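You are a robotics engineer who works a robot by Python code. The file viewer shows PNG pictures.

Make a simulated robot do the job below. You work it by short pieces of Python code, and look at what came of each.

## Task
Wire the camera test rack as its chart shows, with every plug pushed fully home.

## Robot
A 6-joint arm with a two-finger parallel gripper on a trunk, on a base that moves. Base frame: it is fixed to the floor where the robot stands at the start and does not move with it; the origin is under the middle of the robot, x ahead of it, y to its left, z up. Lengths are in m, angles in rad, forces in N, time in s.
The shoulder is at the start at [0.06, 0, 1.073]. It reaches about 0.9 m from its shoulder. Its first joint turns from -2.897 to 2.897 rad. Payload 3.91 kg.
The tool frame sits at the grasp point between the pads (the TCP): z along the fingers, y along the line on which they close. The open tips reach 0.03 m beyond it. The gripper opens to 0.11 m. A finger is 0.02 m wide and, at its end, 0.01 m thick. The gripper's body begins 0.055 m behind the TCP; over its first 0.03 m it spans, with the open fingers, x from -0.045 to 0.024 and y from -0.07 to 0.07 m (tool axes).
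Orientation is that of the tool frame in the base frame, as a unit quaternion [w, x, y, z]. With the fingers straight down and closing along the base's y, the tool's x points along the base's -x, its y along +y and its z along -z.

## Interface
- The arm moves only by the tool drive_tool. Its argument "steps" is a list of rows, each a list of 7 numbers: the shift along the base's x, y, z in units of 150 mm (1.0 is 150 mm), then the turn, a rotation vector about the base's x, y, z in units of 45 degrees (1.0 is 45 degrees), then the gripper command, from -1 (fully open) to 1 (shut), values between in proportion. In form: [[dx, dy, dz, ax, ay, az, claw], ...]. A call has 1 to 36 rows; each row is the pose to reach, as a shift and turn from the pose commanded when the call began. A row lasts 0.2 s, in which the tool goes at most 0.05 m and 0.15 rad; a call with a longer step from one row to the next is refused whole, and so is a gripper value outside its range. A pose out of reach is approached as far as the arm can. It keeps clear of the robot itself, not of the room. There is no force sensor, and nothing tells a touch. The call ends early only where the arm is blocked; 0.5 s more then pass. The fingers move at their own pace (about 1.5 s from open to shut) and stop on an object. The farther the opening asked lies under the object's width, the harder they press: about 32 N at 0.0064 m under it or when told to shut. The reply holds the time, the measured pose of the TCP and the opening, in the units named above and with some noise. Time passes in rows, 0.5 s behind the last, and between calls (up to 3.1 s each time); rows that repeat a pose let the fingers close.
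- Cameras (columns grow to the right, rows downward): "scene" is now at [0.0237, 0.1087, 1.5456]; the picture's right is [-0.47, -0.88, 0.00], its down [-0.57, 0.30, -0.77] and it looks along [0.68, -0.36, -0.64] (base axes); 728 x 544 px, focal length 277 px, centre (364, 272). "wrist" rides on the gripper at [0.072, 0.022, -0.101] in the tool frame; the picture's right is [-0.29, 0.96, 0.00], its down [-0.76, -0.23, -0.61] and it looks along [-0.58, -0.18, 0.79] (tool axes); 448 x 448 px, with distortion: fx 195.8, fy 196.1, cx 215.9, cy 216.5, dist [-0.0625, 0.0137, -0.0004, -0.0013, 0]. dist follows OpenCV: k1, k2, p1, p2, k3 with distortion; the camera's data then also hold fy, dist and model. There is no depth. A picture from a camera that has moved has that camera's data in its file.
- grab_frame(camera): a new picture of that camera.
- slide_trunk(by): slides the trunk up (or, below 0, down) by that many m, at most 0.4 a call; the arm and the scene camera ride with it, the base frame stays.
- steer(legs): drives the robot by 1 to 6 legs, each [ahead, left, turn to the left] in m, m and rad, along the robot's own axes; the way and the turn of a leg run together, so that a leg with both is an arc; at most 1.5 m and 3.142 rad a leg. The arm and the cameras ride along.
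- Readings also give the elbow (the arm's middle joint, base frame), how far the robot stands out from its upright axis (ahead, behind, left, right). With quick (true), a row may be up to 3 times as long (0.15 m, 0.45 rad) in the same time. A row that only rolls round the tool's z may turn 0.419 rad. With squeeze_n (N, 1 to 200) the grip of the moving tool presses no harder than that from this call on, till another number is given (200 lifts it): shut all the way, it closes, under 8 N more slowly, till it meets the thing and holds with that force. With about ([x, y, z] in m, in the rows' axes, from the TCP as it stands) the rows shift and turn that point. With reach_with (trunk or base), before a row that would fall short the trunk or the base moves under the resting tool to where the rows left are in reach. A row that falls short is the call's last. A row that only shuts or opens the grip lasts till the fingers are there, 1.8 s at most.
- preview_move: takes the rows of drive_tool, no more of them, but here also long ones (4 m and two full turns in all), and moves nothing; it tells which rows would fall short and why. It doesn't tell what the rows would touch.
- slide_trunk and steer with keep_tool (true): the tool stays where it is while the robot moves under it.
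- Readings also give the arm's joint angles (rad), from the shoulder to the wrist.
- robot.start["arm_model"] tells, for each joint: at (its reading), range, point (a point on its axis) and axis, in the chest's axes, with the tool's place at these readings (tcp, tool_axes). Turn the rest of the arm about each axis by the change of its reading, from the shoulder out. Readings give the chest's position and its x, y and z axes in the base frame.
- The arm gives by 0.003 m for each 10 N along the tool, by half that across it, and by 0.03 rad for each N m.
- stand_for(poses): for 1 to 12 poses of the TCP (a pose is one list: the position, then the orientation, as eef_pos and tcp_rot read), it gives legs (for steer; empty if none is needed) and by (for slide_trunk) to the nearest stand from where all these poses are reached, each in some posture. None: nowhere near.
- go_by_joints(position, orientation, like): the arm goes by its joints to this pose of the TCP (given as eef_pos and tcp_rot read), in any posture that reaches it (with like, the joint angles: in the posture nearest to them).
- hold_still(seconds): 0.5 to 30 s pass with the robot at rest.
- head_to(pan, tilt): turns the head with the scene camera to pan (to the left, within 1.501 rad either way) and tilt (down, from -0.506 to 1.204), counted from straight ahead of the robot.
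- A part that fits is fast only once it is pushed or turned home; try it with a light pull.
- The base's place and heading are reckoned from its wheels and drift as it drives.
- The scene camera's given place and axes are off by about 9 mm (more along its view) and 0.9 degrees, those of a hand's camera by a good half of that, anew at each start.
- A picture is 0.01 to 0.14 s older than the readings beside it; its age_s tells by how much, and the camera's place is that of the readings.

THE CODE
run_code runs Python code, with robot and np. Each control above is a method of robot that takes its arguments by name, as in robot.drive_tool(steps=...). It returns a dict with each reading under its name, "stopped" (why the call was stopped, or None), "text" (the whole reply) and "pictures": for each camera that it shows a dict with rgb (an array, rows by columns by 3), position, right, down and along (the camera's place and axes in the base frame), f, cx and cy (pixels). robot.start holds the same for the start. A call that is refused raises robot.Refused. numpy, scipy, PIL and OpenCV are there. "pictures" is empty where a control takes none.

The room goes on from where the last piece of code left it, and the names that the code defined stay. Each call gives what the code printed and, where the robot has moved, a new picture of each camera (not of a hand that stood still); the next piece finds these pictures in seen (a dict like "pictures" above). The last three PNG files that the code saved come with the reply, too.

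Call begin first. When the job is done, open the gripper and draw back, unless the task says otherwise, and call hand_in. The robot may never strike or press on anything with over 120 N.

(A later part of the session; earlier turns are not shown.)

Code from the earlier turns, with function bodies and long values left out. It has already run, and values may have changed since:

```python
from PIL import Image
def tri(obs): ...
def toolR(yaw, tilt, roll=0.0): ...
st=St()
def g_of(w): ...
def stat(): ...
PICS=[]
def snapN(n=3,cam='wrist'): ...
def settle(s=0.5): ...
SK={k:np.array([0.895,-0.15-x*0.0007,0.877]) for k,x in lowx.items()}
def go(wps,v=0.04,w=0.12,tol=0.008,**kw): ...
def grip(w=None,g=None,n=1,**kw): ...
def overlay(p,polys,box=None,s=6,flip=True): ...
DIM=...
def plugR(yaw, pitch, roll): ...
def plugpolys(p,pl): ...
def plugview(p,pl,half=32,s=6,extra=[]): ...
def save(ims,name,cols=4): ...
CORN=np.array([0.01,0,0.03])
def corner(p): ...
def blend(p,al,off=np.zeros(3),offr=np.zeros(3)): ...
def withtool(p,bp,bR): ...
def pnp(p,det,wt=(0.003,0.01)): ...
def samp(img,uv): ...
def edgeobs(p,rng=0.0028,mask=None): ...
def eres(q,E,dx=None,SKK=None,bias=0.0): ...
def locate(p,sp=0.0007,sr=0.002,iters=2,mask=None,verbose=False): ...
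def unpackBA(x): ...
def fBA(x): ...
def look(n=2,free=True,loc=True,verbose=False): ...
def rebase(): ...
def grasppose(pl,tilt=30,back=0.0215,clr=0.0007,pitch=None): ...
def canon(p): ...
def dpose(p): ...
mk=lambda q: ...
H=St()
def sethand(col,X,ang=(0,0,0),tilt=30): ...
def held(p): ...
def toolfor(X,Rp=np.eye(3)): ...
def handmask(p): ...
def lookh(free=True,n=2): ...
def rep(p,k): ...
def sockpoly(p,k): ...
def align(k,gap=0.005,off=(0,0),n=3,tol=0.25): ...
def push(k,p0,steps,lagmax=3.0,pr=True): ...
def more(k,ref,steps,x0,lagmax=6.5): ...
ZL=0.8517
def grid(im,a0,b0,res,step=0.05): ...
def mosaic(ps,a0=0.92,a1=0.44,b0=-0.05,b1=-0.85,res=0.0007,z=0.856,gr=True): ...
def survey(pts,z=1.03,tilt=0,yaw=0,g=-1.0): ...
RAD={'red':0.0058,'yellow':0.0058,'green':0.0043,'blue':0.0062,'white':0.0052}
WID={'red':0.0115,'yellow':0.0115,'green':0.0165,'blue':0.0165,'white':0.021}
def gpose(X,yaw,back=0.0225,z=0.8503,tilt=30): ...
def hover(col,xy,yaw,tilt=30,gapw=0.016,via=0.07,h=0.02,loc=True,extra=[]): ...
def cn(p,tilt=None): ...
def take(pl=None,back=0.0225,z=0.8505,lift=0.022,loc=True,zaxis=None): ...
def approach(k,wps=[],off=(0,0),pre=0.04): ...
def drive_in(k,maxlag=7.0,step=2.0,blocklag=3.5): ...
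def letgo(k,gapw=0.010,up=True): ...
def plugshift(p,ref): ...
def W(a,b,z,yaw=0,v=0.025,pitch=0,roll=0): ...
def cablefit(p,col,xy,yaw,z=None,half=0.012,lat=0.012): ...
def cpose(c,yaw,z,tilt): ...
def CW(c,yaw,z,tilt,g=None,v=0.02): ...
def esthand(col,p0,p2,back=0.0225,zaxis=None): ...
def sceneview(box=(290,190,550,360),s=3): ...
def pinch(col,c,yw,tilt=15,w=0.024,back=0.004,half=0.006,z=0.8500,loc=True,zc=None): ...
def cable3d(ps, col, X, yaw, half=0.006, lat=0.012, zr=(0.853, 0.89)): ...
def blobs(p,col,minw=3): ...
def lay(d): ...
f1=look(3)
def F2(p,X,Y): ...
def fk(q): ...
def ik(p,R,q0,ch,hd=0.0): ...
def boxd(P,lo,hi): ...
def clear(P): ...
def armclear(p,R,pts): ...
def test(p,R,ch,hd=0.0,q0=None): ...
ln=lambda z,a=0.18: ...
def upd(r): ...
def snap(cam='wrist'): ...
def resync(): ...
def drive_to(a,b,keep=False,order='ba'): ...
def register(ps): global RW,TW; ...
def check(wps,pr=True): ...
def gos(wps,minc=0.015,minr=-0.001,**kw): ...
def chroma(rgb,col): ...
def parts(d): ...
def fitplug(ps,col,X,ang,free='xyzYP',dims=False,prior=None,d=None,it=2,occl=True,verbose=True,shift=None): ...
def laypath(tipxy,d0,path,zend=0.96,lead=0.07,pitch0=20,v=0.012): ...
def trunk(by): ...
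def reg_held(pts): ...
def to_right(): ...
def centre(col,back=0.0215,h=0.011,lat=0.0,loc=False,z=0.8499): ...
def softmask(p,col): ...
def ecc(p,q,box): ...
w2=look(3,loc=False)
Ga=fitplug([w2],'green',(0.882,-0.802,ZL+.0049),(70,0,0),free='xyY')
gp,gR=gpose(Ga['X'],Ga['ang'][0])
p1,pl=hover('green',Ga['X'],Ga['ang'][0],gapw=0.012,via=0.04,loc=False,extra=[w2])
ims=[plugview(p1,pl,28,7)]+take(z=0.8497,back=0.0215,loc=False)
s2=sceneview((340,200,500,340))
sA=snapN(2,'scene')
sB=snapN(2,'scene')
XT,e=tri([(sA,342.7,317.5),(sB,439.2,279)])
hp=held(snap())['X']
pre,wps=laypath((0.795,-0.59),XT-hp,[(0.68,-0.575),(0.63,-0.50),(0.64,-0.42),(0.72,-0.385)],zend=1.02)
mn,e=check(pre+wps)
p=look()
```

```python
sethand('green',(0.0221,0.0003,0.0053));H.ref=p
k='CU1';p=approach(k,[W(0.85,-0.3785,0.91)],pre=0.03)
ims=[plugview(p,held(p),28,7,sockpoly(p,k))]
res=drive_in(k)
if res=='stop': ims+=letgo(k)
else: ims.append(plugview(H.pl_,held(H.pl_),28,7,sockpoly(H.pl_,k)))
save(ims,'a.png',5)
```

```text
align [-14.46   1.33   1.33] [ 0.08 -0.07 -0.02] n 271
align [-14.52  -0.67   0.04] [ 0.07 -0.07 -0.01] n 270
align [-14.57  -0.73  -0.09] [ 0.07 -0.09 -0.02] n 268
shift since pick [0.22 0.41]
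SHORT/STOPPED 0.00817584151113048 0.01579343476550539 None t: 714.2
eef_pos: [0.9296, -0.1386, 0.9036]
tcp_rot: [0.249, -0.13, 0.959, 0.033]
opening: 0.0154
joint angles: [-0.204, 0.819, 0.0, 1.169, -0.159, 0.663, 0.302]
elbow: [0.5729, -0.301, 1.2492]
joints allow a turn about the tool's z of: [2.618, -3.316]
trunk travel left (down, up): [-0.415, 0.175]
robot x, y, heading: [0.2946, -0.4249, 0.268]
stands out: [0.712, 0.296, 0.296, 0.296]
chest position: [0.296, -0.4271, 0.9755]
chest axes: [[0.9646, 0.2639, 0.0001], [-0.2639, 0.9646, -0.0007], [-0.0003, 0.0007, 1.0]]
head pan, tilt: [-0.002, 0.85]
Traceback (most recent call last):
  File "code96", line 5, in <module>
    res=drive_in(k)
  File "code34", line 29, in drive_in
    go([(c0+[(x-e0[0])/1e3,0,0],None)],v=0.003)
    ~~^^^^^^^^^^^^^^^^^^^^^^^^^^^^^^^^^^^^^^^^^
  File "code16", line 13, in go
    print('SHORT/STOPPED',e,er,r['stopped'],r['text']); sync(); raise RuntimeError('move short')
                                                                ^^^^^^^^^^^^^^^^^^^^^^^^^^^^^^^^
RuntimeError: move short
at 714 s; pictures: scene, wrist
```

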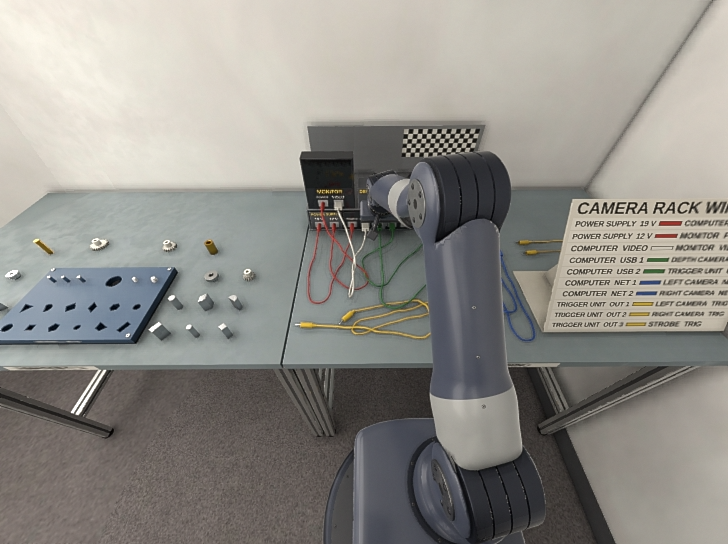

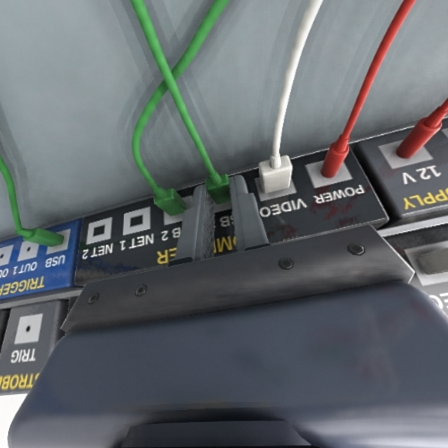

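```python
ws=[x for x in PICS if x['cam']=='wrist' and x['id']>H.P0['id']]
lastp=ws[-1]
for s_ in (1.2,2.0): print(s_,np.linalg.norm(st.p-lastp['cp']-[s_/1e3,0,0]))
s_=min((1.2,2.0),key=lambda s_:abs(np.linalg.norm(st.p-lastp['cp']-[s_/1e3,0,0])-0.00817584))
st.cp=lastp['cp']+[s_/1e3,0,0];st.cR=lastp['cR'].copy()
e0,_=rep(H.P0,k)
for x in ws:
    q=locate(x,sp=0.0012,sr=0.003,mask=handmask(x));print(round((x['cp']-H.P0['cp'])[0]*1e3+e0[0],1),rep(q,k)[0].round(2))
p=lookh(free=False);e,a=rep(p,k);H.lag=(st.cp-H.P0['cp'])[0]*1e3+e0[0]-e[0];print('now',e,'lag',H.lag,plugshift(p,H.P0))
```

```text
1.2 0.0081758415111304
2.0 0.008902943554349176
-10.5 [-9.35 -0.23 -0.67]
-8.5 [-7.95  0.12 -0.92]
-6.5 [-6.79  0.38 -0.87]
-4.5 [-5.78  0.36 -0.92]
-2.5 [-4.52  0.29 -0.93]
-0.5 [-3.19  0.23 -0.94]
1.5 [-1.39  0.2  -0.96]
3.5 [ 1.    0.18 -1.  ]
5.5 [ 1.03  0.17 -1.01]
now [ 1.0508  0.168  -1.0259] lag 5.649248727584322 [-0.0278 -0.1091]
at 714 s; pictures: none, as the robot has not moved
```

```python
_go=go
def go(wps,v=0.04,w=0.12,tol=0.012,**kw): return _go(wps,v,w,tol,**kw)
ims=letgo(k)
go([(st.cp+[-0.04,0,0.03],None),((0.78,-0.55,0.98),toolR(0,10),g_of(0.07))]);w2=look()
save(ims+[mosaic([w2],b0=-0.48,b1=-0.72,a0=0.9,a1=0.68,res=0.0005)],'a.png')
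```

```text
eased [ 1.06  0.17 -0.95] light pull [ 1.05  0.16 -0.92]
shoulder gap from above 0.54
at 720 s; pictures: scene, wrist, a.png
```

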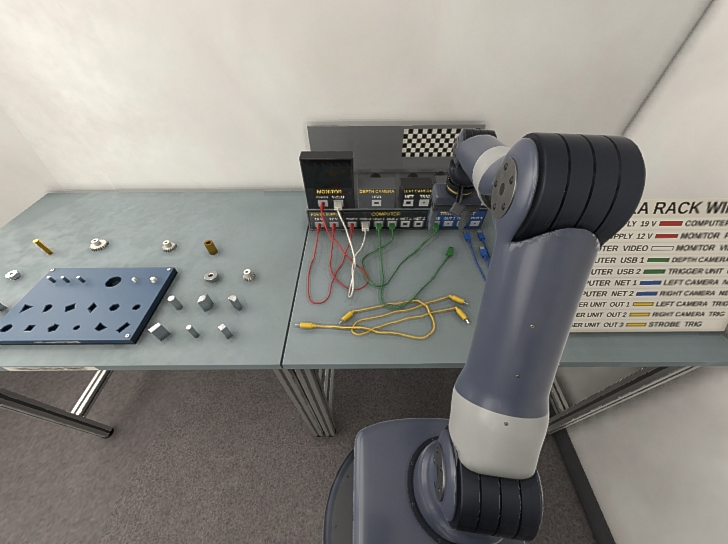

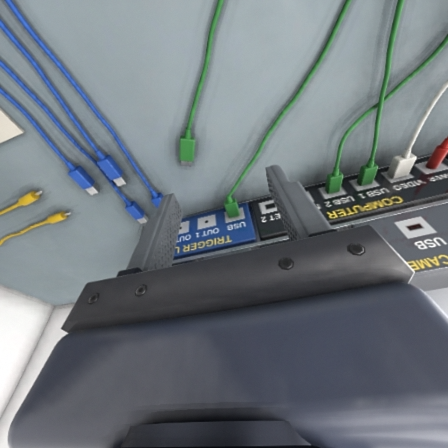

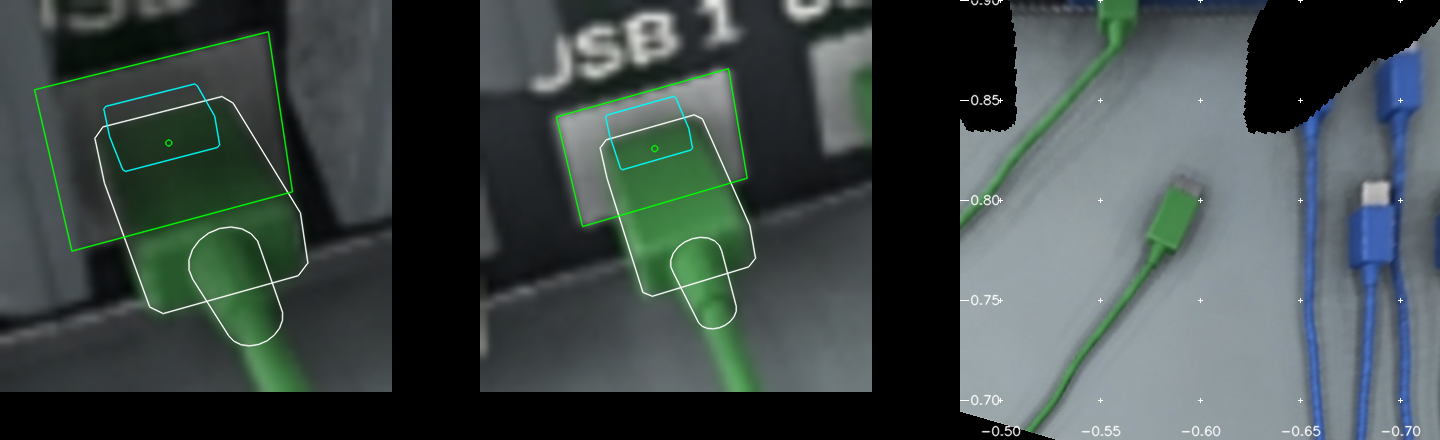

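```python
def takeit(col,xy,yaw,extra=[],gapw=0.016,via=0.06,back=None,z=0.8500,maxp=6):
    p1,pl=hover(col,xy,yaw,extra=extra,gapw=gapw,via=via)
    ims=[plugview(p1,pl,28,7)];save(ims,'a.png')
    assert abs(H.pl2['ang'][1])<maxp and abs(H.pl2['ang'][2])<14 and abs(H.pl2['X'][2]-pl['X'][2])<0.003,'plug not flat'
    return ims+take(z=z,back=back or (0.0225 if DIM[col]['round'] else 0.0215))
def plugin(k,wps,ims=[],pre=0.04):
    ims=list(ims);p=approach(k,wps,pre=pre);ims.append(plugview(p,held(p),28,7,sockpoly(p,k)))
    res=drive_in(k)
    if res=='stop': ims+=letgo(k)
    else: ims.append(plugview(H.pl_,held(H.pl_),28,7,sockpoly(H.pl_,k)))
    save(ims[-5:],'a.png',5);return res
ims=takeit('green',(0.804,-0.592),-25,[w2])
plugin('DUSB',[W(0.79,-0.57,0.96,-15),W(0.78,-0.42,1.0,0),W(0.79,-0.35,0.99,0),W(0.82,-0.369,0.97,0)],ims)
```

```text
green X [ 801.35 -591.55  856.6 ] ang [-26.4   0.    0. ] {} rms 0.116 views 1 sh []
green X [ 800.08 -590.64  857.72] ang [-26.5  -1.2  -1.3] {} rms 0.111 views 2 sh [-0.1 -0.1 -0.2  0.4]
green X [22.98 -1.34  5.9 ] ang [-0.7  0.   0. ] {} rms 0.123 views 1 sh []
corner z 0.85 shift [-2.02  1.01] in hand x,z 23.0 5.5 open 0.0157
align [-14.61   0.25  -0.58] [ 0.06 -0.23 -0.02] n 414
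align [-14.64  -0.11   0.66] [ 0.05 -0.18 -0.  ] n 413
align [-13.72  -0.41   0.63] [ 0.05 -0.17 -0.  ] n 415
shift since pick [-0.03 -0.02]
stop -10.5>(-10.0 0.0 -0.5|-0.0 -0.0) -8.5>(-8.5 -0.1 -0.5|-0.1 -0.0) -6.5>(-7.7 -0.1 -0.5|-0.0 -0.1) -4.5>(-6.7 -0.1 -0.5|-0.1 -0.1) -2.5>(-5.6 0.2 -0.5|-0.1 -0.1) -0.5>(-4.6 0.2 -0.5|-0.1 -0.2) 0.7>(-3.2 0.2 -0.5|-0.1 -0.1) 1.9>(-1.2 0.2 -0.5|-0.1 -0.2) 3.9>(-0.4 0.2 -0.5|-0.2 -0.2) 5.1>(-0.4 0.2 -0.5|-0.2 -0.2) 6.3>(-0.4 0.2 -0.5|-0.2 -0.2)
eased [-0.38  0.16 -0.48] light pull [-0.38  0.15 -0.46]
shoulder gap from above 0.68
at 740 s; pictures: scene, wrist, a.png
```

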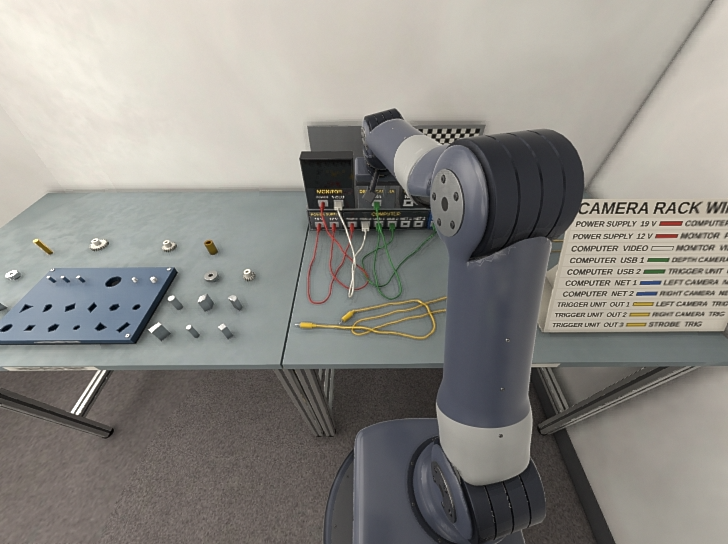

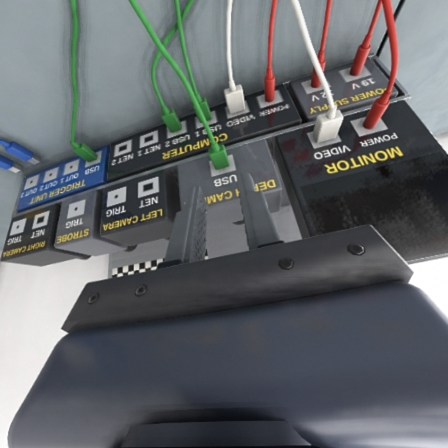

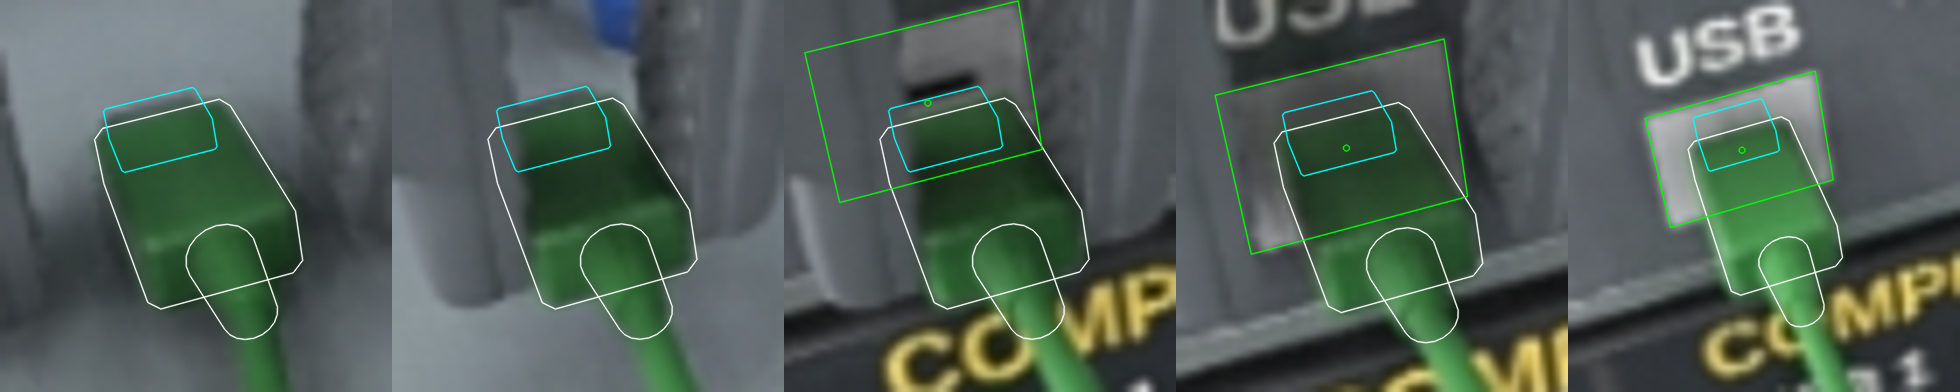

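```python
go([(st.cp+[-0.05,0,0.04],None)])
gos([((0.76,-0.58,1.04),toolR(0,15),g_of(0.09)),((0.80,-0.66,0.95),toolR(0,10))]);b1=look(3)
gos([((0.79,-0.65,0.93),toolR(-60,20))]);b2=look(3)
gos([((0.70,-0.62,0.96),toolR(-30,10)),((0.62,-0.63,0.94),toolR(-30,5))]);b3=look(3,loc=False)
DIM['blue'].update(L=0.027,w=0.017,h=0.013,tl=0.012)
BP={}
for n_,xy in dict(B1a=(0.872,-0.655),B1b=(0.873,-0.70),B2a=(0.797,-0.687),B2b=(0.797,-0.732)).items():
    BP[n_]=fitplug([b1,b2,f1],'blue',(*xy,0.858),(0,0,0),free='xyzYP',dims=True)
save([plugview(b1,BP['B1a'],28,6),plugview(b2,BP['B1a'],28,6),plugview(b1,BP['B2b'],28,6),plugview(b2,BP['B2a'],28,6)],'a.png')
save([overlay(b3,[],(60,40,330,230),3),mosaic([b1,b2],b0=-0.62,b1=-0.78,a0=0.9,a1=0.72,res=0.0003)],'b.png')
```

```text
check {'chart': 0.062, 'rack': 0.057, 'wall': 0.292} ik 0.0 q end [ 0.32  0.77  0.    1.03  0.06  1.18 -0.34] q6 min 0.99
check {'chart': 0.067, 'rack': 0.027, 'wall': 0.262} ik 0.0 q end [ 0.2   0.73  0.    1.19 -0.31  1.01  0.99] q6 min 1.0
check {'chart': 0.028, 'rack': 0.05, 'wall': 0.285} ik 0.0 q end [ 0.35  0.37  0.    1.67 -0.02  1.01  0.18] q6 min 0.99
blue X [ 865.89 -652.02  860.13] ang [2.5 1.9 0. ] {'L': 25.92, 'w': 14.54, 'h': 13.43} rms 0.101 views 3 sh [-0.6  0.2 -0.   0.1  0.2  0.2]
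blue X [ 866.21 -695.17  860.24] ang [2.1 0.9 0. ] {'L': 25.32, 'w': 14.5, 'h': 12.98} rms 0.093 views 3 sh [-0.7  0.4 -0.1 -0.1  0.3  0.2]
blue X [ 795.01 -687.33  857.13] ang [-6.9 -3.8  0. ] {'L': 29.05, 'w': 24.16, 'h': 4.8} rms 0.185 views 3 sh [-1.   1.  -0.1 -0.5 -0.2  0.2]
blue X [ 793.24 -726.28  859.51] ang [-0.3 -0.5  0. ] {'L': 26.27, 'w': 14.32, 'h': 13.22} rms 0.087 views 3 sh [-0.5  0.3 -0.  -0.2  0.1  0. ]
at 749 s; pictures: scene, wrist, a.png, b.png
```

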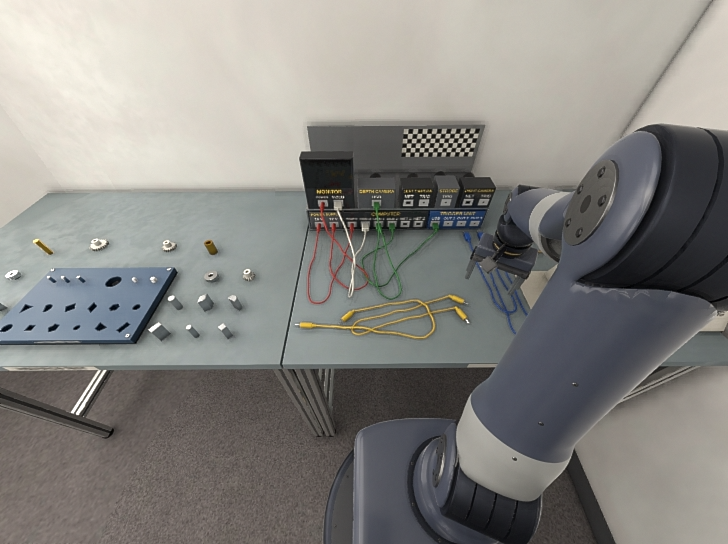

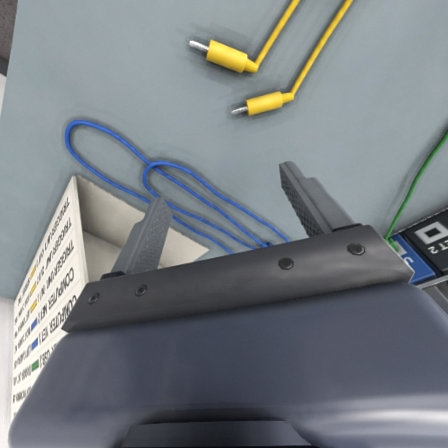

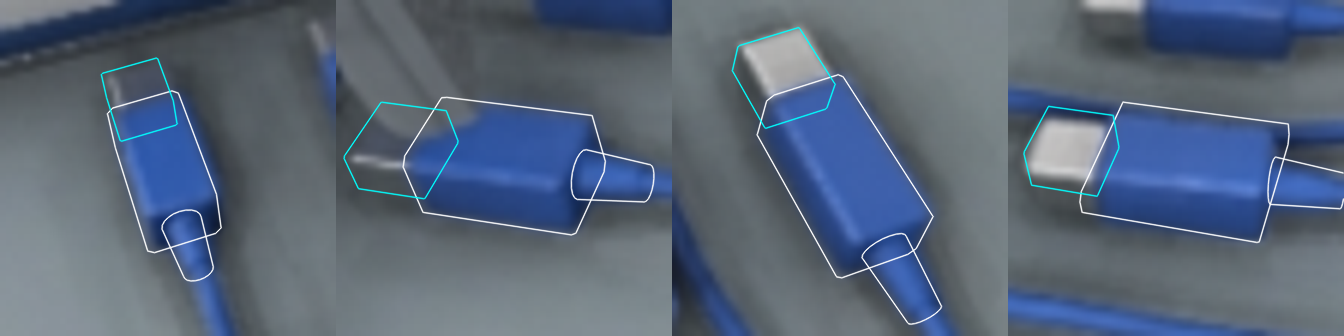

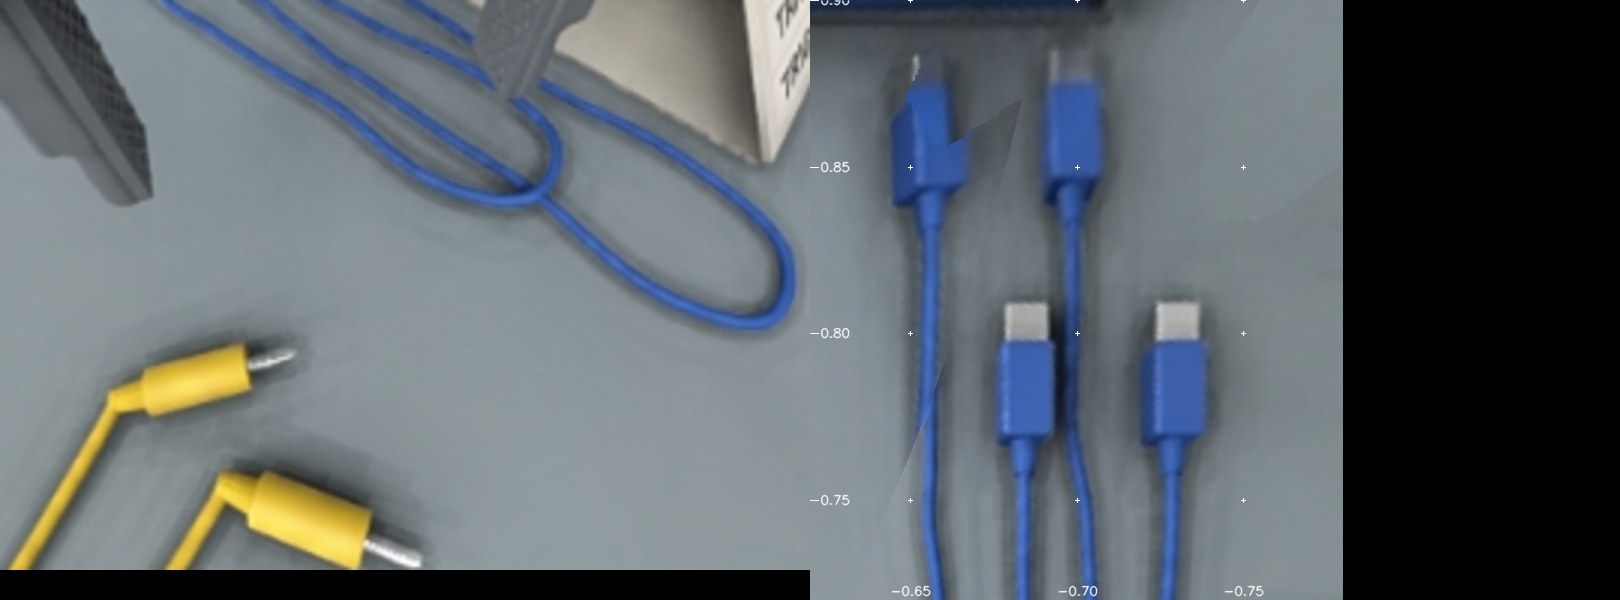

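```python
DIM['blue'].update(L=0.026,w=0.0144,h=0.0132,tl=0.012,tw=0.0117,th=0.008);RAD['blue']=0.0068;WID['blue']=0.014
gp,gR=gpose((0.867,-0.696,0),2)
gos([((0.70,-0.61,0.98),toolR(-10,20))]);print(check([(gp+[0,0,0.06],gR),(gp,gR)]))
ims=takeit('blue',(0.867,-0.696),2,[b1])
wps=[W(0.86,-0.69,0.95),W(0.82,-0.62,0.98),W(0.81,-0.48,0.96),W(0.84,-0.463,0.92)];check(wps)
save(ims,'a.png')
```

```text
check {'chart': 0.034, 'rack': 0.161, 'wall': 0.391} ik 0.0 q end [ 0.28  0.38  0.    1.57  0.05  0.85 -0.13] q6 min 0.85
check {'chart': 0.011, 'rack': 0.042, 'wall': 0.274} ik 0.0 q end [ 0.41  0.85  0.    1.18  0.36  0.66 -0.68] q6 min 0.66
({'chart': 0.011, 'rack': 0.042, 'wall': 0.274}, np.float64(2.896308947741977e-10))
blue X [ 867.9  -696.82  858.5 ] ang [1.4 0.  0. ] {} rms 0.111 views 1 sh []
blue X [ 867.55 -696.58  858.57] ang [ 1.2 -1.1  0.2] {} rms 0.106 views 2 sh [-0.2  0.1 -0.1  0.2]
blue X [21.85  0.38  7.77] ang [-0.3  0.   0. ] {} rms 0.114 views 1 sh []
corner z 0.8501 shift [0.05 0.52] in hand x,z 21.9 7.6 open 0.0137
check {'chart': 0.013, 'rack': 0.043, 'wall': 0.277} ik 0.0 q end [-0.05  0.6   0.    1.41 -0.04  0.61  0.08] q6 min 0.61
at 756 s; pictures: scene, wrist, a.png
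```

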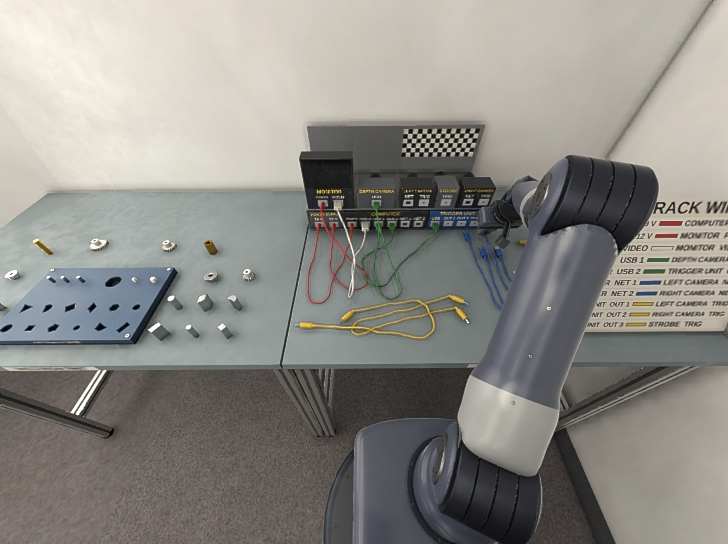

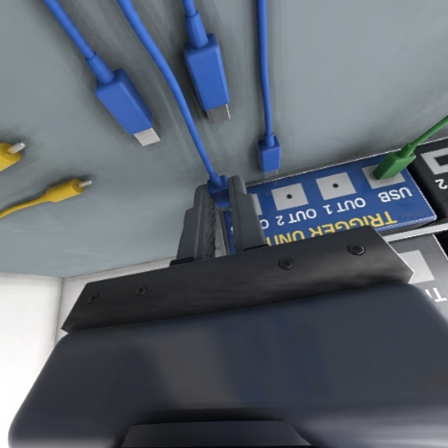

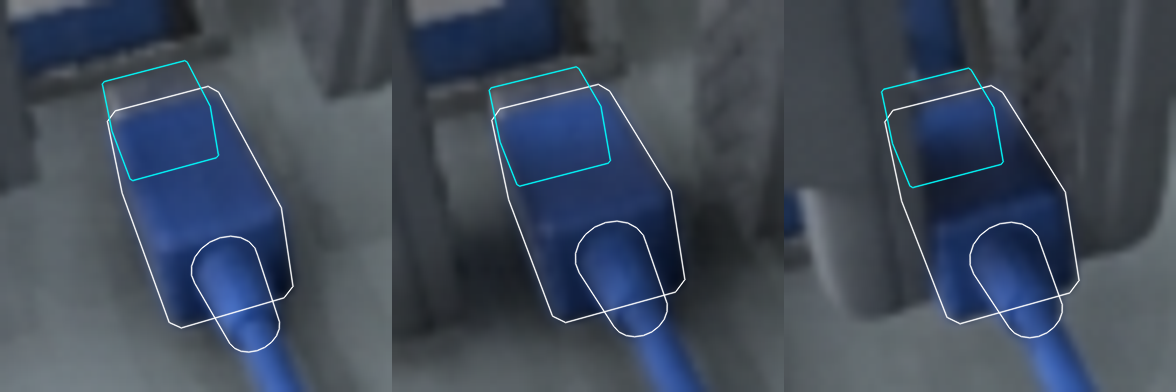

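```python
plugin('CN1',wps,[],pre=0.035)
go([(st.cp+[-0.05,0,0.04],None)])
gos([((0.76,-0.60,1.02),toolR(0,5),g_of(0.1))]);b1=look(2)
gos([((0.66,-0.58,1.02),toolR(0,0))]);b2=look(2,loc=False)
Image.fromarray(mosaic([b1,b2],b0=-0.38,b1=-0.82,a0=0.9,a1=0.48,res=0.0006)).save('b.png')
```

```text
align [-17.44   0.34  -0.75] [ 0.09 -0.05  0.09] n 243
align [-16.78  -0.27   0.92] [ 0.09 -0.04  0.07] n 245
align [-17.77   0.09   0.  ] [0.08 0.   0.07] n 243
shift since pick [-0.4   0.06]
stop -13.5>(-12.8 0.1 0.0|-0.1 -0.1) -11.5>(-11.2 -0.5 -0.0|-0.1 -0.1) -9.5>(-10.1 -0.2 -0.1|-0.1 -0.1) -7.5>(-8.2 0.1 -0.1|-0.1 -0.1) -5.5>(-6.5 0.1 -0.1|-0.1 -0.1) -3.5>(-5.8 0.1 -0.1|-0.1 -0.1) -1.5>(-5.1 0.0 -0.1|-0.1 -0.1) -0.3>(-4.4 -0.0 -0.1|-0.1 -0.1) 0.9>(-1.7 -0.2 -0.1|-0.1 -0.2) 2.9>(-0.3 -0.1 -0.1|-0.1 -0.2) 4.9>(-0.3 -0.1 -0.1|-0.1 -0.2) 6.1>(-0.3 -0.1 -0.1|-0.1 -0.3)
eased [-0.31 -0.12 -0.08] light pull [-0.31 -0.12 -0.07]
shoulder gap from above 0.93
check {'chart': 0.084, 'rack': 0.117, 'wall': 0.325} ik 0.0 q end [ 0.22  0.61  0.    1.07  0.02  1.38 -0.23] q6 min 0.85
check {'chart': 0.075, 'rack': 0.136, 'wall': 0.348} ik 0.0 q end [ 0.22  0.38  0.    1.4  -0.    1.36 -0.22] q6 min 1.36
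at 775 s; pictures: scene, wrist, a.png, b.png
```

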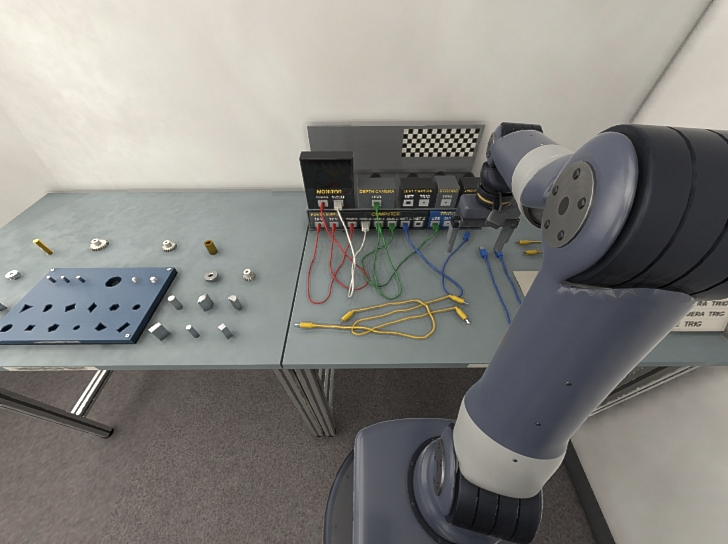

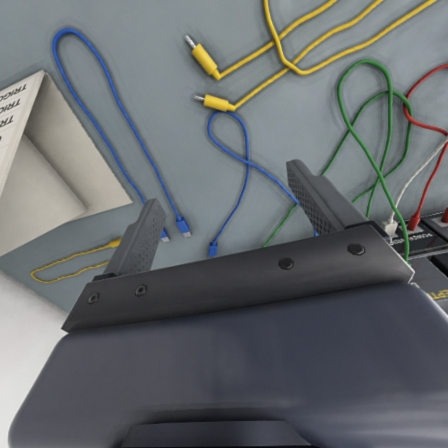

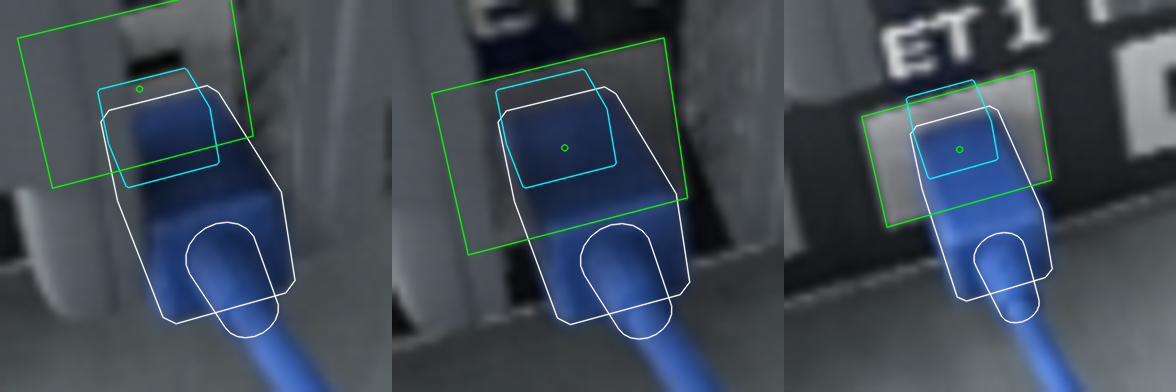

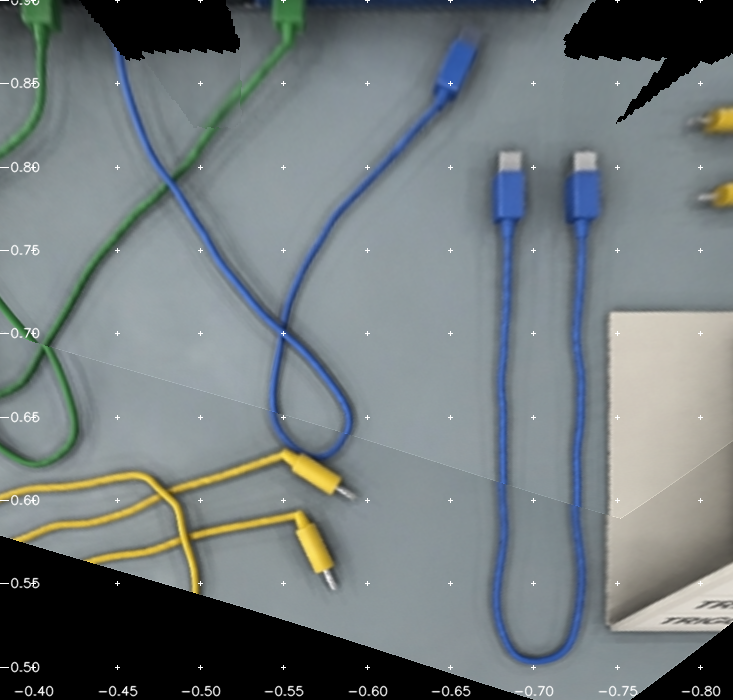

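```python
B2a=fitplug([b1],'blue',(0.797,-0.685,ZL+RAD['blue']),(0,0,0),free='xyY')
B2b=fitplug([b1],'blue',(0.797,-0.730,ZL+RAD['blue']),(0,0,0),free='xyY')
B1a=fitplug([b1],'blue',(0.872,-0.657,ZL+RAD['blue']),(-25,0,0),free='xyY')
for ch in (st.chest,(0.18,-0.40,0.975),(0.20,-0.42,1.05)):
  print(ch)
  for n_,X,yw,tl in (('B2a',B2a['X'],0,30),('B2a',B2a['X'],0,10),('B2a',B2a['X'],0,0),('B2a',B2a['X']+[0,0.015,0],-30,30),('B2b',B2b['X'],0,0),('B2b',B2b['X'],-30,30),('B1a',B1a['X'],-25,30),('OUT3',SK['OUT3'],0,30),('RTRIG',SK['RTRIG'],0,30)):
    gp,gR=gpose(X,yw,tilt=tl,z=0.85 if n_[0]=='B' else X[2]-0.006);print(n_,yw,tl,*test(gp,gR,ch,q0=[0,0.6,0,1.2,0,1.0,0]))
```

```text
blue X [ 793.58 -683.57  858.5 ] ang [-0.1  0.   0. ] {} rms 0.091 views 1 sh []
blue X [ 793.43 -727.66  858.5 ] ang [-0.3  0.   0. ] {} rms 0.089 views 1 sh []
blue X [ 867.74 -657.45  858.5 ] ang [-26.8   0.    0. ] {} rms 0.133 views 1 sh []
[ 0.1792 -0.4857  0.976 ]
B2a 0 30 0.0 [ 0.44  0.69  0.    1.49  0.44  0.52 -0.77] {'chart': 0.01, 'rack': 0.115, 'wall': 0.35}
B2a 0 10 0.0 [ 0.38  0.81  0.    1.18  0.08  0.99 -0.41] {'chart': 0.028, 'rack': 0.081, 'wall': 0.316}
B2a 0 0 0.0 [ 0.35  0.91  0.    0.99 -0.    1.24 -0.35] {'chart': 0.039, 'rack': 0.061, 'wall': 0.296}
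B2a -30 30 0.0 [ 0.26  0.67  0.    1.53 -0.3   0.45  0.51] {'chart': 0.079, 'rack': 0.077, 'wall': 0.312}
B2b 0 0 0.0 [ 0.42  0.96  0.    0.91 -0.    1.28 -0.42] {'chart': 0.004, 'rack': 0.061, 'wall': 0.296}
B2b -30 30 0.0 [ 0.38  0.71  0.    1.46 -0.16  0.46  0.27] {'chart': 0.035, 'rack': 0.077, 'wall': 0.312}
B1a -25 30 0.0 [ 0.22  0.81  0.    1.27 -0.2   0.56  0.36] {'chart': 0.103, 'rack': 0.009, 'wall': 0.244}
OUT3 0 30 0.0 [ 0.36  0.87  0.    1.08  0.27  0.71 -0.52] {'chart': 0.036, 'rack': 0.014, 'wall': 0.249}
RTRIG 0 30 0.0 [ 0.36  0.79  0.    0.98  0.23  0.89 -0.46] {'chart': 0.046, 'rack': 0.04, 'wall': 0.249}
(0.18, -0.4, 0.975)
B2a 0 30 0.0 [ 0.59  0.78  0.    1.33  0.48  0.65 -0.92] {'chart': 0.01, 'rack': 0.115, 'wall': 0.35}
B2a 0 10 0.0 [ 0.52  0.91  0.    1.    0.1   1.08 -0.56] {'chart': 0.035, 'rack': 0.081, 'wall': 0.316}
B2a 0 0 0.0 [ 0.48  1.01  0.    0.81 -0.    1.33 -0.48] {'chart': 0.05, 'rack': 0.061, 'wall': 0.296}
B2a -30 30 0.0 [ 0.43  0.73  0.    1.42 -0.1   0.47  0.17] {'chart': 0.079, 'rack': 0.077, 'wall': 0.312}
B2b 0 0 0.0 [ 0.54  1.08  0.    0.67 -0.    1.39 -0.54] {'chart': 0.019, 'rack': 0.061, 'wall': 0.296}
B2b -30 30 0.0 [ 0.54  0.79  0.    1.31  0.01  0.52 -0.02] {'chart': 0.036, 'rack': 0.077, 'wall': 0.312}
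B1a -25 30 0.0 [ 0.38  0.87  0.    1.16 -0.05  0.59  0.09] {'chart': 0.111, 'rack': 0.009, 'wall': 0.244}
OUT3 0 30 0.0 [ 0.49  0.96  0.    0.9   0.33  0.83 -0.66] {'chart': 0.046, 'rack': 0.014, 'wall': 0.249}
RTRIG 0 30 0.0 [ 0.5   0.89  0.    0.79  0.29  1.01 -0.6 ] {'chart': 0.051, 'rack': 0.04, 'wall': 0.249}
(0.2, -0.42, 1.05)
B2a 0 30 0.0 [ 0.58  0.86  0.    1.46  0.67  0.46 -1.14] {'chart': 0.01, 'rack': 0.115, 'wall': 0.35}
B2a 0 10 0.0 [ 0.5   0.95  0.    1.18  0.11  0.86 -0.57] {'chart': 0.033, 'rack': 0.081, 'wall': 0.316}
B2a 0 0 0.0 [ 0.47  1.03  0.    1.   -0.    1.11 -0.47] {'chart': 0.048, 'rack': 0.061, 'wall': 0.296}
B2a -30 30 0.0 [ 0.41  0.82  0.    1.55 -0.23  0.26  0.32] {'chart': 0.079, 'rack': 0.077, 'wall': 0.312}
B2b 0 0 0.0 [ 0.53  1.09  0.    0.89 -0.    1.16 -0.53] {'chart': 0.014, 'rack': 0.061, 'wall': 0.296}
B2b -30 30 0.0 [ 0.52  0.87  0.    1.45 -0.    0.3   0.  ] {'chart': 0.036, 'rack': 0.077, 'wall': 0.312}
B1a -25 30 0.0 [ 0.36  0.94  0.    1.3  -0.11  0.38  0.17] {'chart': 0.108, 'rack': 0.009, 'wall': 0.244}
OUT3 0 30 0.0 [ 0.48  1.    0.    1.09  0.41  0.62 -0.76] {'chart': 0.043, 'rack': 0.014, 'wall': 0.249}
RTRIG 0 30 0.0 [ 0.48  0.89  0.    1.03  0.34  0.78 -0.67] {'chart': 0.055, 'rack': 0.04, 'wall': 0.249}
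at 775 s; pictures: none, as the robot has not moved
```

```python
def putdown(xy,yaw,via=[],gapw=0.012):
    tp,tR=toolfor((xy[0],xy[1],ZL+RAD[H.col]),plugR(yaw,0,0));cz=(tp+tR@CORN)[2];tp=tp+[0,0,0.8508-cz]
    gos(via+[(tp+[0,0,0.012],tR,None,0.015),(tp,tR,None,0.005)],minc=0.012);grip(WID[H.col]+gapw);go([(st.cp+[0,0,0.035],None)],v=0.012)
gp,gR=gpose(B2a['X'],0,tilt=5);assert check([(gp+[0,0,0.06],gR),(gp,gR)])[0]['chart']>0.02
p1,pl=hover('blue',B2a['X'],0,tilt=5,via=0.06,extra=[b1])
ims=take(z=0.8503,back=0.0235,lift=0.008)
putdown((0.79,-0.672),-30)
gos([((0.74,-0.64,0.94),toolR(-30,25),g_of(0.05))]);q=look()
B2a=fitplug([q],'blue',(0.79,-0.672,ZL+RAD['blue']),(-30,0,0),free='xyY')
save(ims+[plugview(q,B2a,28,7)],'a.png')
```

```text
check {'chart': 0.033, 'rack': 0.071, 'wall': 0.306} ik 0.0 q end [ 0.36  0.86  0.    1.09  0.03  1.11 -0.38] q6 min 1.11
blue X [ 793.06 -682.99  858.5 ] ang [0. 0. 0.] {} rms 0.089 views 1 sh []
blue X [ 793.47 -683.1   858.2 ] ang [0.2 1.6 1.8] {} rms 0.089 views 2 sh [ 0.1 -0.  -0.3  0.3]
blue X [22.28  0.52  7.59] ang [-0.  0.  0.] {} rms 0.094 views 1 sh []
corner z 0.8504 shift [-0.4   0.14] in hand x,z 22.3 7.5 open 0.014
check {'chart': 0.038, 'rack': 0.045, 'wall': 0.28} ik 0.0 q end [ 0.31  0.84  0.    1.12 -0.02  1.1   0.22] q6 min 1.1
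check {'chart': 0.066, 'rack': 0.063, 'wall': 0.298} ik 0.0 q end [ 0.25  0.52  0.    1.52 -0.18  0.68  0.38] q6 min 0.68
blue X [ 792.96 -667.26  858.5 ] ang [-12.8   0.    0. ] {} rms 0.098 views 1 sh []
at 785 s; pictures: scene, wrist, a.png
```

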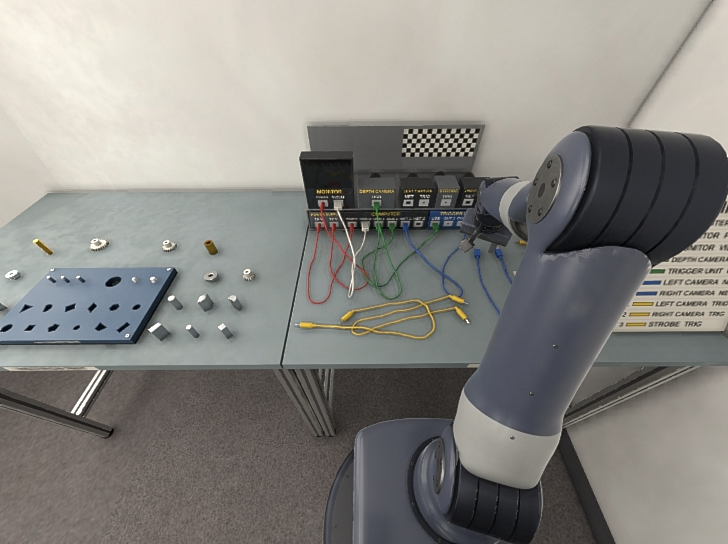

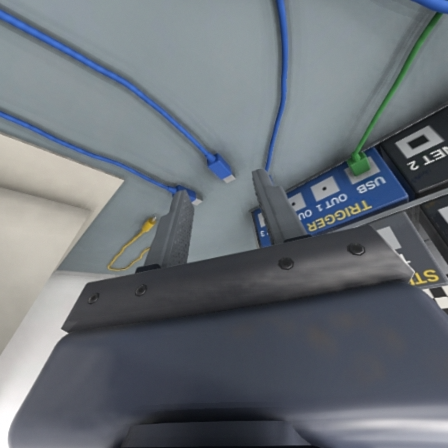

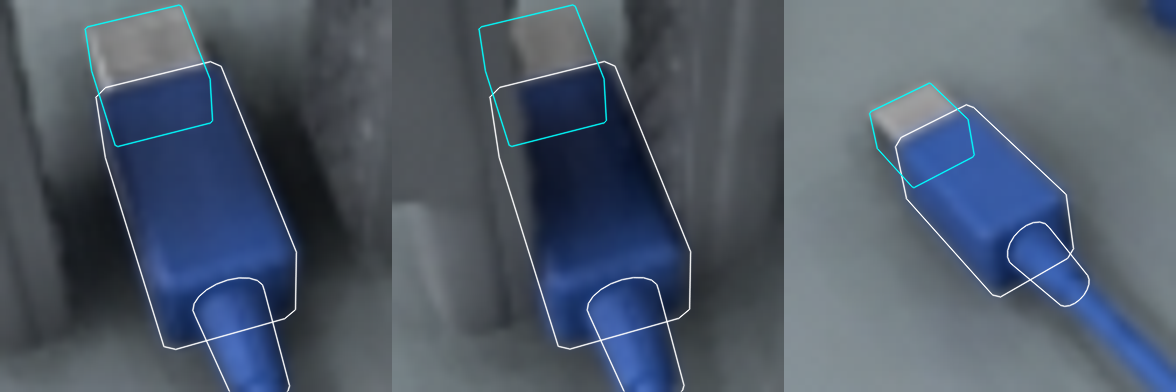

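```python
print(B2a,B1a)
stat()
```

```text
{'col': 'blue', 'X': array([ 0.793 , -0.6673,  0.8585]), 'R': array([[ 0.975 ,  0.2223,  0.    ],
       [-0.2223,  0.975 , -0.    ],
       [-0.    ,  0.    ,  1.    ]]), 'ang': array([-12.843,   0.   ,   0.   ]), 'd': {'L': 0.026, 'w': 0.0144, 'h': 0.0132, 'tl': 0.012, 'tw': 0.0117, 'th': 0.008, 'round': False}} {'col': 'blue', 'X': array([ 0.8677, -0.6574,  0.8585]), 'R': array([[ 0.8924,  0.4512,  0.    ],
       [-0.4512,  0.8924, -0.    ],
       [-0.    ,  0.    ,  1.    ]]), 'ang': array([-26.8238,   0.    ,   0.    ]), 'd': {'L': 0.026, 'w': 0.0144, 'h': 0.0132, 'tl': 0.012, 'tw': 0.0117, 'th': 0.008, 'round': False}}
p [ 0.7401 -0.6388  0.9386] err mm [ 0.0985  1.173  -1.4   ] rot err deg [-0.08  0.25 -0.02] open 0.0499 q [ 0.248  0.52   0.     1.52  -0.183  0.689  0.391] t 784.8
at 785 s; pictures: none, as the robot has not moved
```

```python
gp,gR=gpose(B2a['X'],B2a['ang'][0])
print(check([(gp+[0,0,0.04],gR),(gp,gR)]))
```

```text
check {'chart': 0.051, 'rack': 0.1, 'wall': 0.335} ik 0.0 q end [ 0.34  0.66  0.    1.54  0.15  0.42 -0.24] q6 min 0.42
({'chart': 0.051, 'rack': 0.1, 'wall': 0.335}, np.float64(7.851478837885249e-11))
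at 785 s; pictures: none, as the robot has not moved
```

```python
ims=takeit('blue',B2a['X'][:2],B2a['ang'][0],extra=[q],gapw=0.016)
save(ims,'a.png',3);stat()
```

```text
blue X [ 793.04 -667.13  858.5 ] ang [-12.3   0.    0. ] {} rms 0.099 views 1 sh []
blue X [ 793.02 -667.1   858.4 ] ang [-12.5  -0.1   1. ] {} rms 0.098 views 2 sh [-0.1  0.1 -0.1  0. ]
blue X [23.18 -0.77  7.62] ang [-0.3  0.   0. ] {} rms 0.112 views 1 sh []
corner z 0.8504 shift [-1.43  0.35] in hand x,z 23.2 7.5 open 0.0137
p [ 0.7663 -0.658   0.9044] err mm [2.0377 2.1902 1.4192] rot err deg [0.13 0.06 0.06] open 0.0137 q [ 0.34   0.618  0.     1.527  0.14   0.482 -0.232] t 789.8
at 790 s; pictures: scene, wrist, a.png
```

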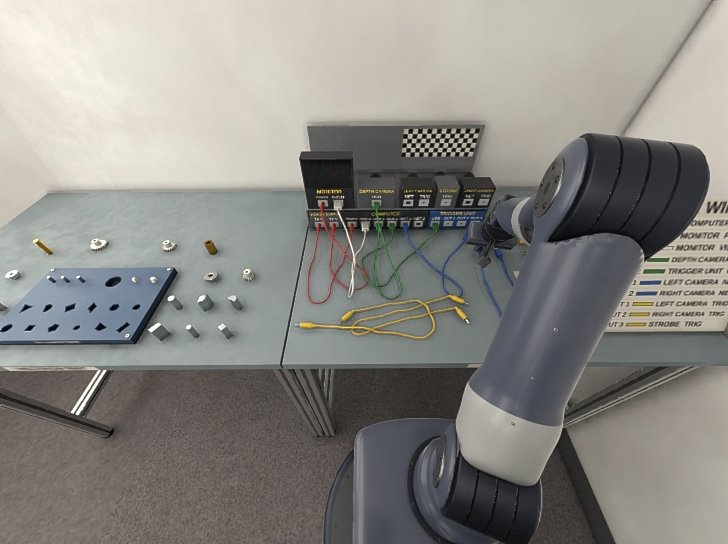

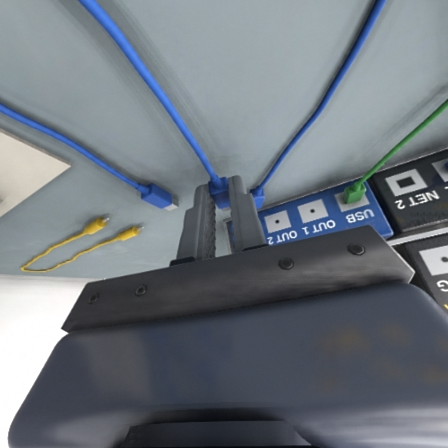

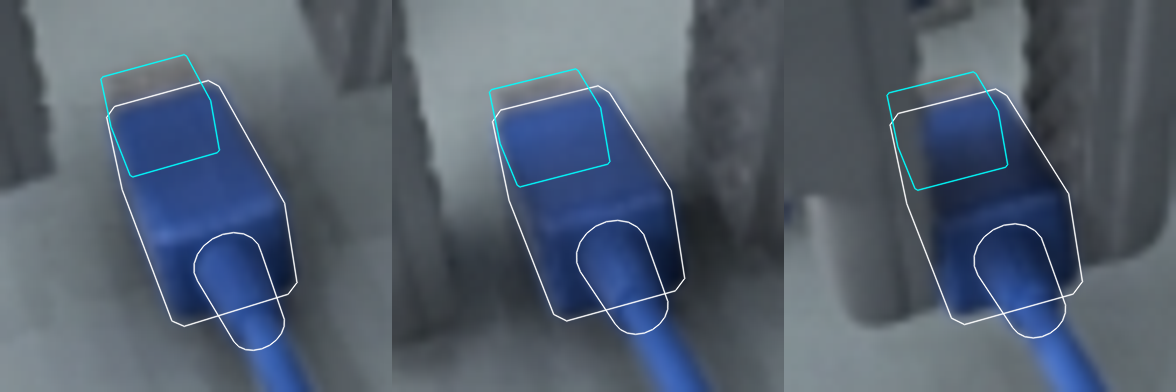

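```python
wps=[W(0.795,-0.655,0.912,-8,.015),W(0.81,-0.56,0.915,0,.02),W(0.825,-0.504,0.905,0,.02)]
print(check(wps))
r=plugin('CN2',wps,ims);print(r);stat()
```

```text
check {'chart': 0.052, 'rack': 0.084, 'wall': 0.319} ik 0.0 q end [ 0.04  0.58  0.    1.49  0.04  0.54 -0.07] q6 min 0.51
({'chart': 0.052, 'rack': 0.084, 'wall': 0.319}, np.float64(2.2532860046355866e-10))
align [-17.98   0.43   0.2 ] [-0.02  0.05  0.03] n 201
align [-17.08  -0.15  -0.94] [-0.01  0.02  0.04] n 202
align [-16.24  -0.91   0.4 ] [-0.    0.01  0.04] n 203
shift since pick [-0.18 -0.2 ]
stop -13.5>(-14.0 -0.5 0.3|-0.0 -0.1) -11.5>(-12.5 -0.6 0.5|-0.0 -0.0) -9.5>(-11.3 -0.2 -0.2|0.1 0.1) -7.5>(-9.9 -0.1 -0.2|0.0 0.1) -5.5>(-7.8 -0.1 -0.2|0.0 0.0) -3.5>(-7.0 -0.2 -0.2|0.1 0.0) -2.3>(-6.1 -0.1 -0.2|0.0 -0.0) -1.1>(-5.7 -0.2 -0.3|0.1 0.0) 0.1>(-5.0 -0.1 -0.3|0.0 -0.0) 1.3>(-2.8 -0.1 -0.3|0.1 0.0) 2.5>(-1.6 -0.1 -0.3|0.0 -0.0) 3.7>(-1.4 -0.1 -0.3|0.1 0.0) 4.9>(-0.9 -0.1 -0.3|-0.1 -0.1) 6.1>(-0.9 -0.1 -0.3|-0.0 -0.1)
eased [-0.87 -0.14 -0.29] light pull [-0.88 -0.12 -0.27]
shoulder gap from above 0.99
stop
p [ 0.8296 -0.5035  0.9642] err mm [1.426  1.3422 1.8047] rot err deg [-0.21 -0.04  0.02] open 0.0239 q [ 0.035  0.613  0.     1.326  0.021  0.679 -0.051] t 805.6
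at 806 s; pictures: scene, wrist, a.png
```

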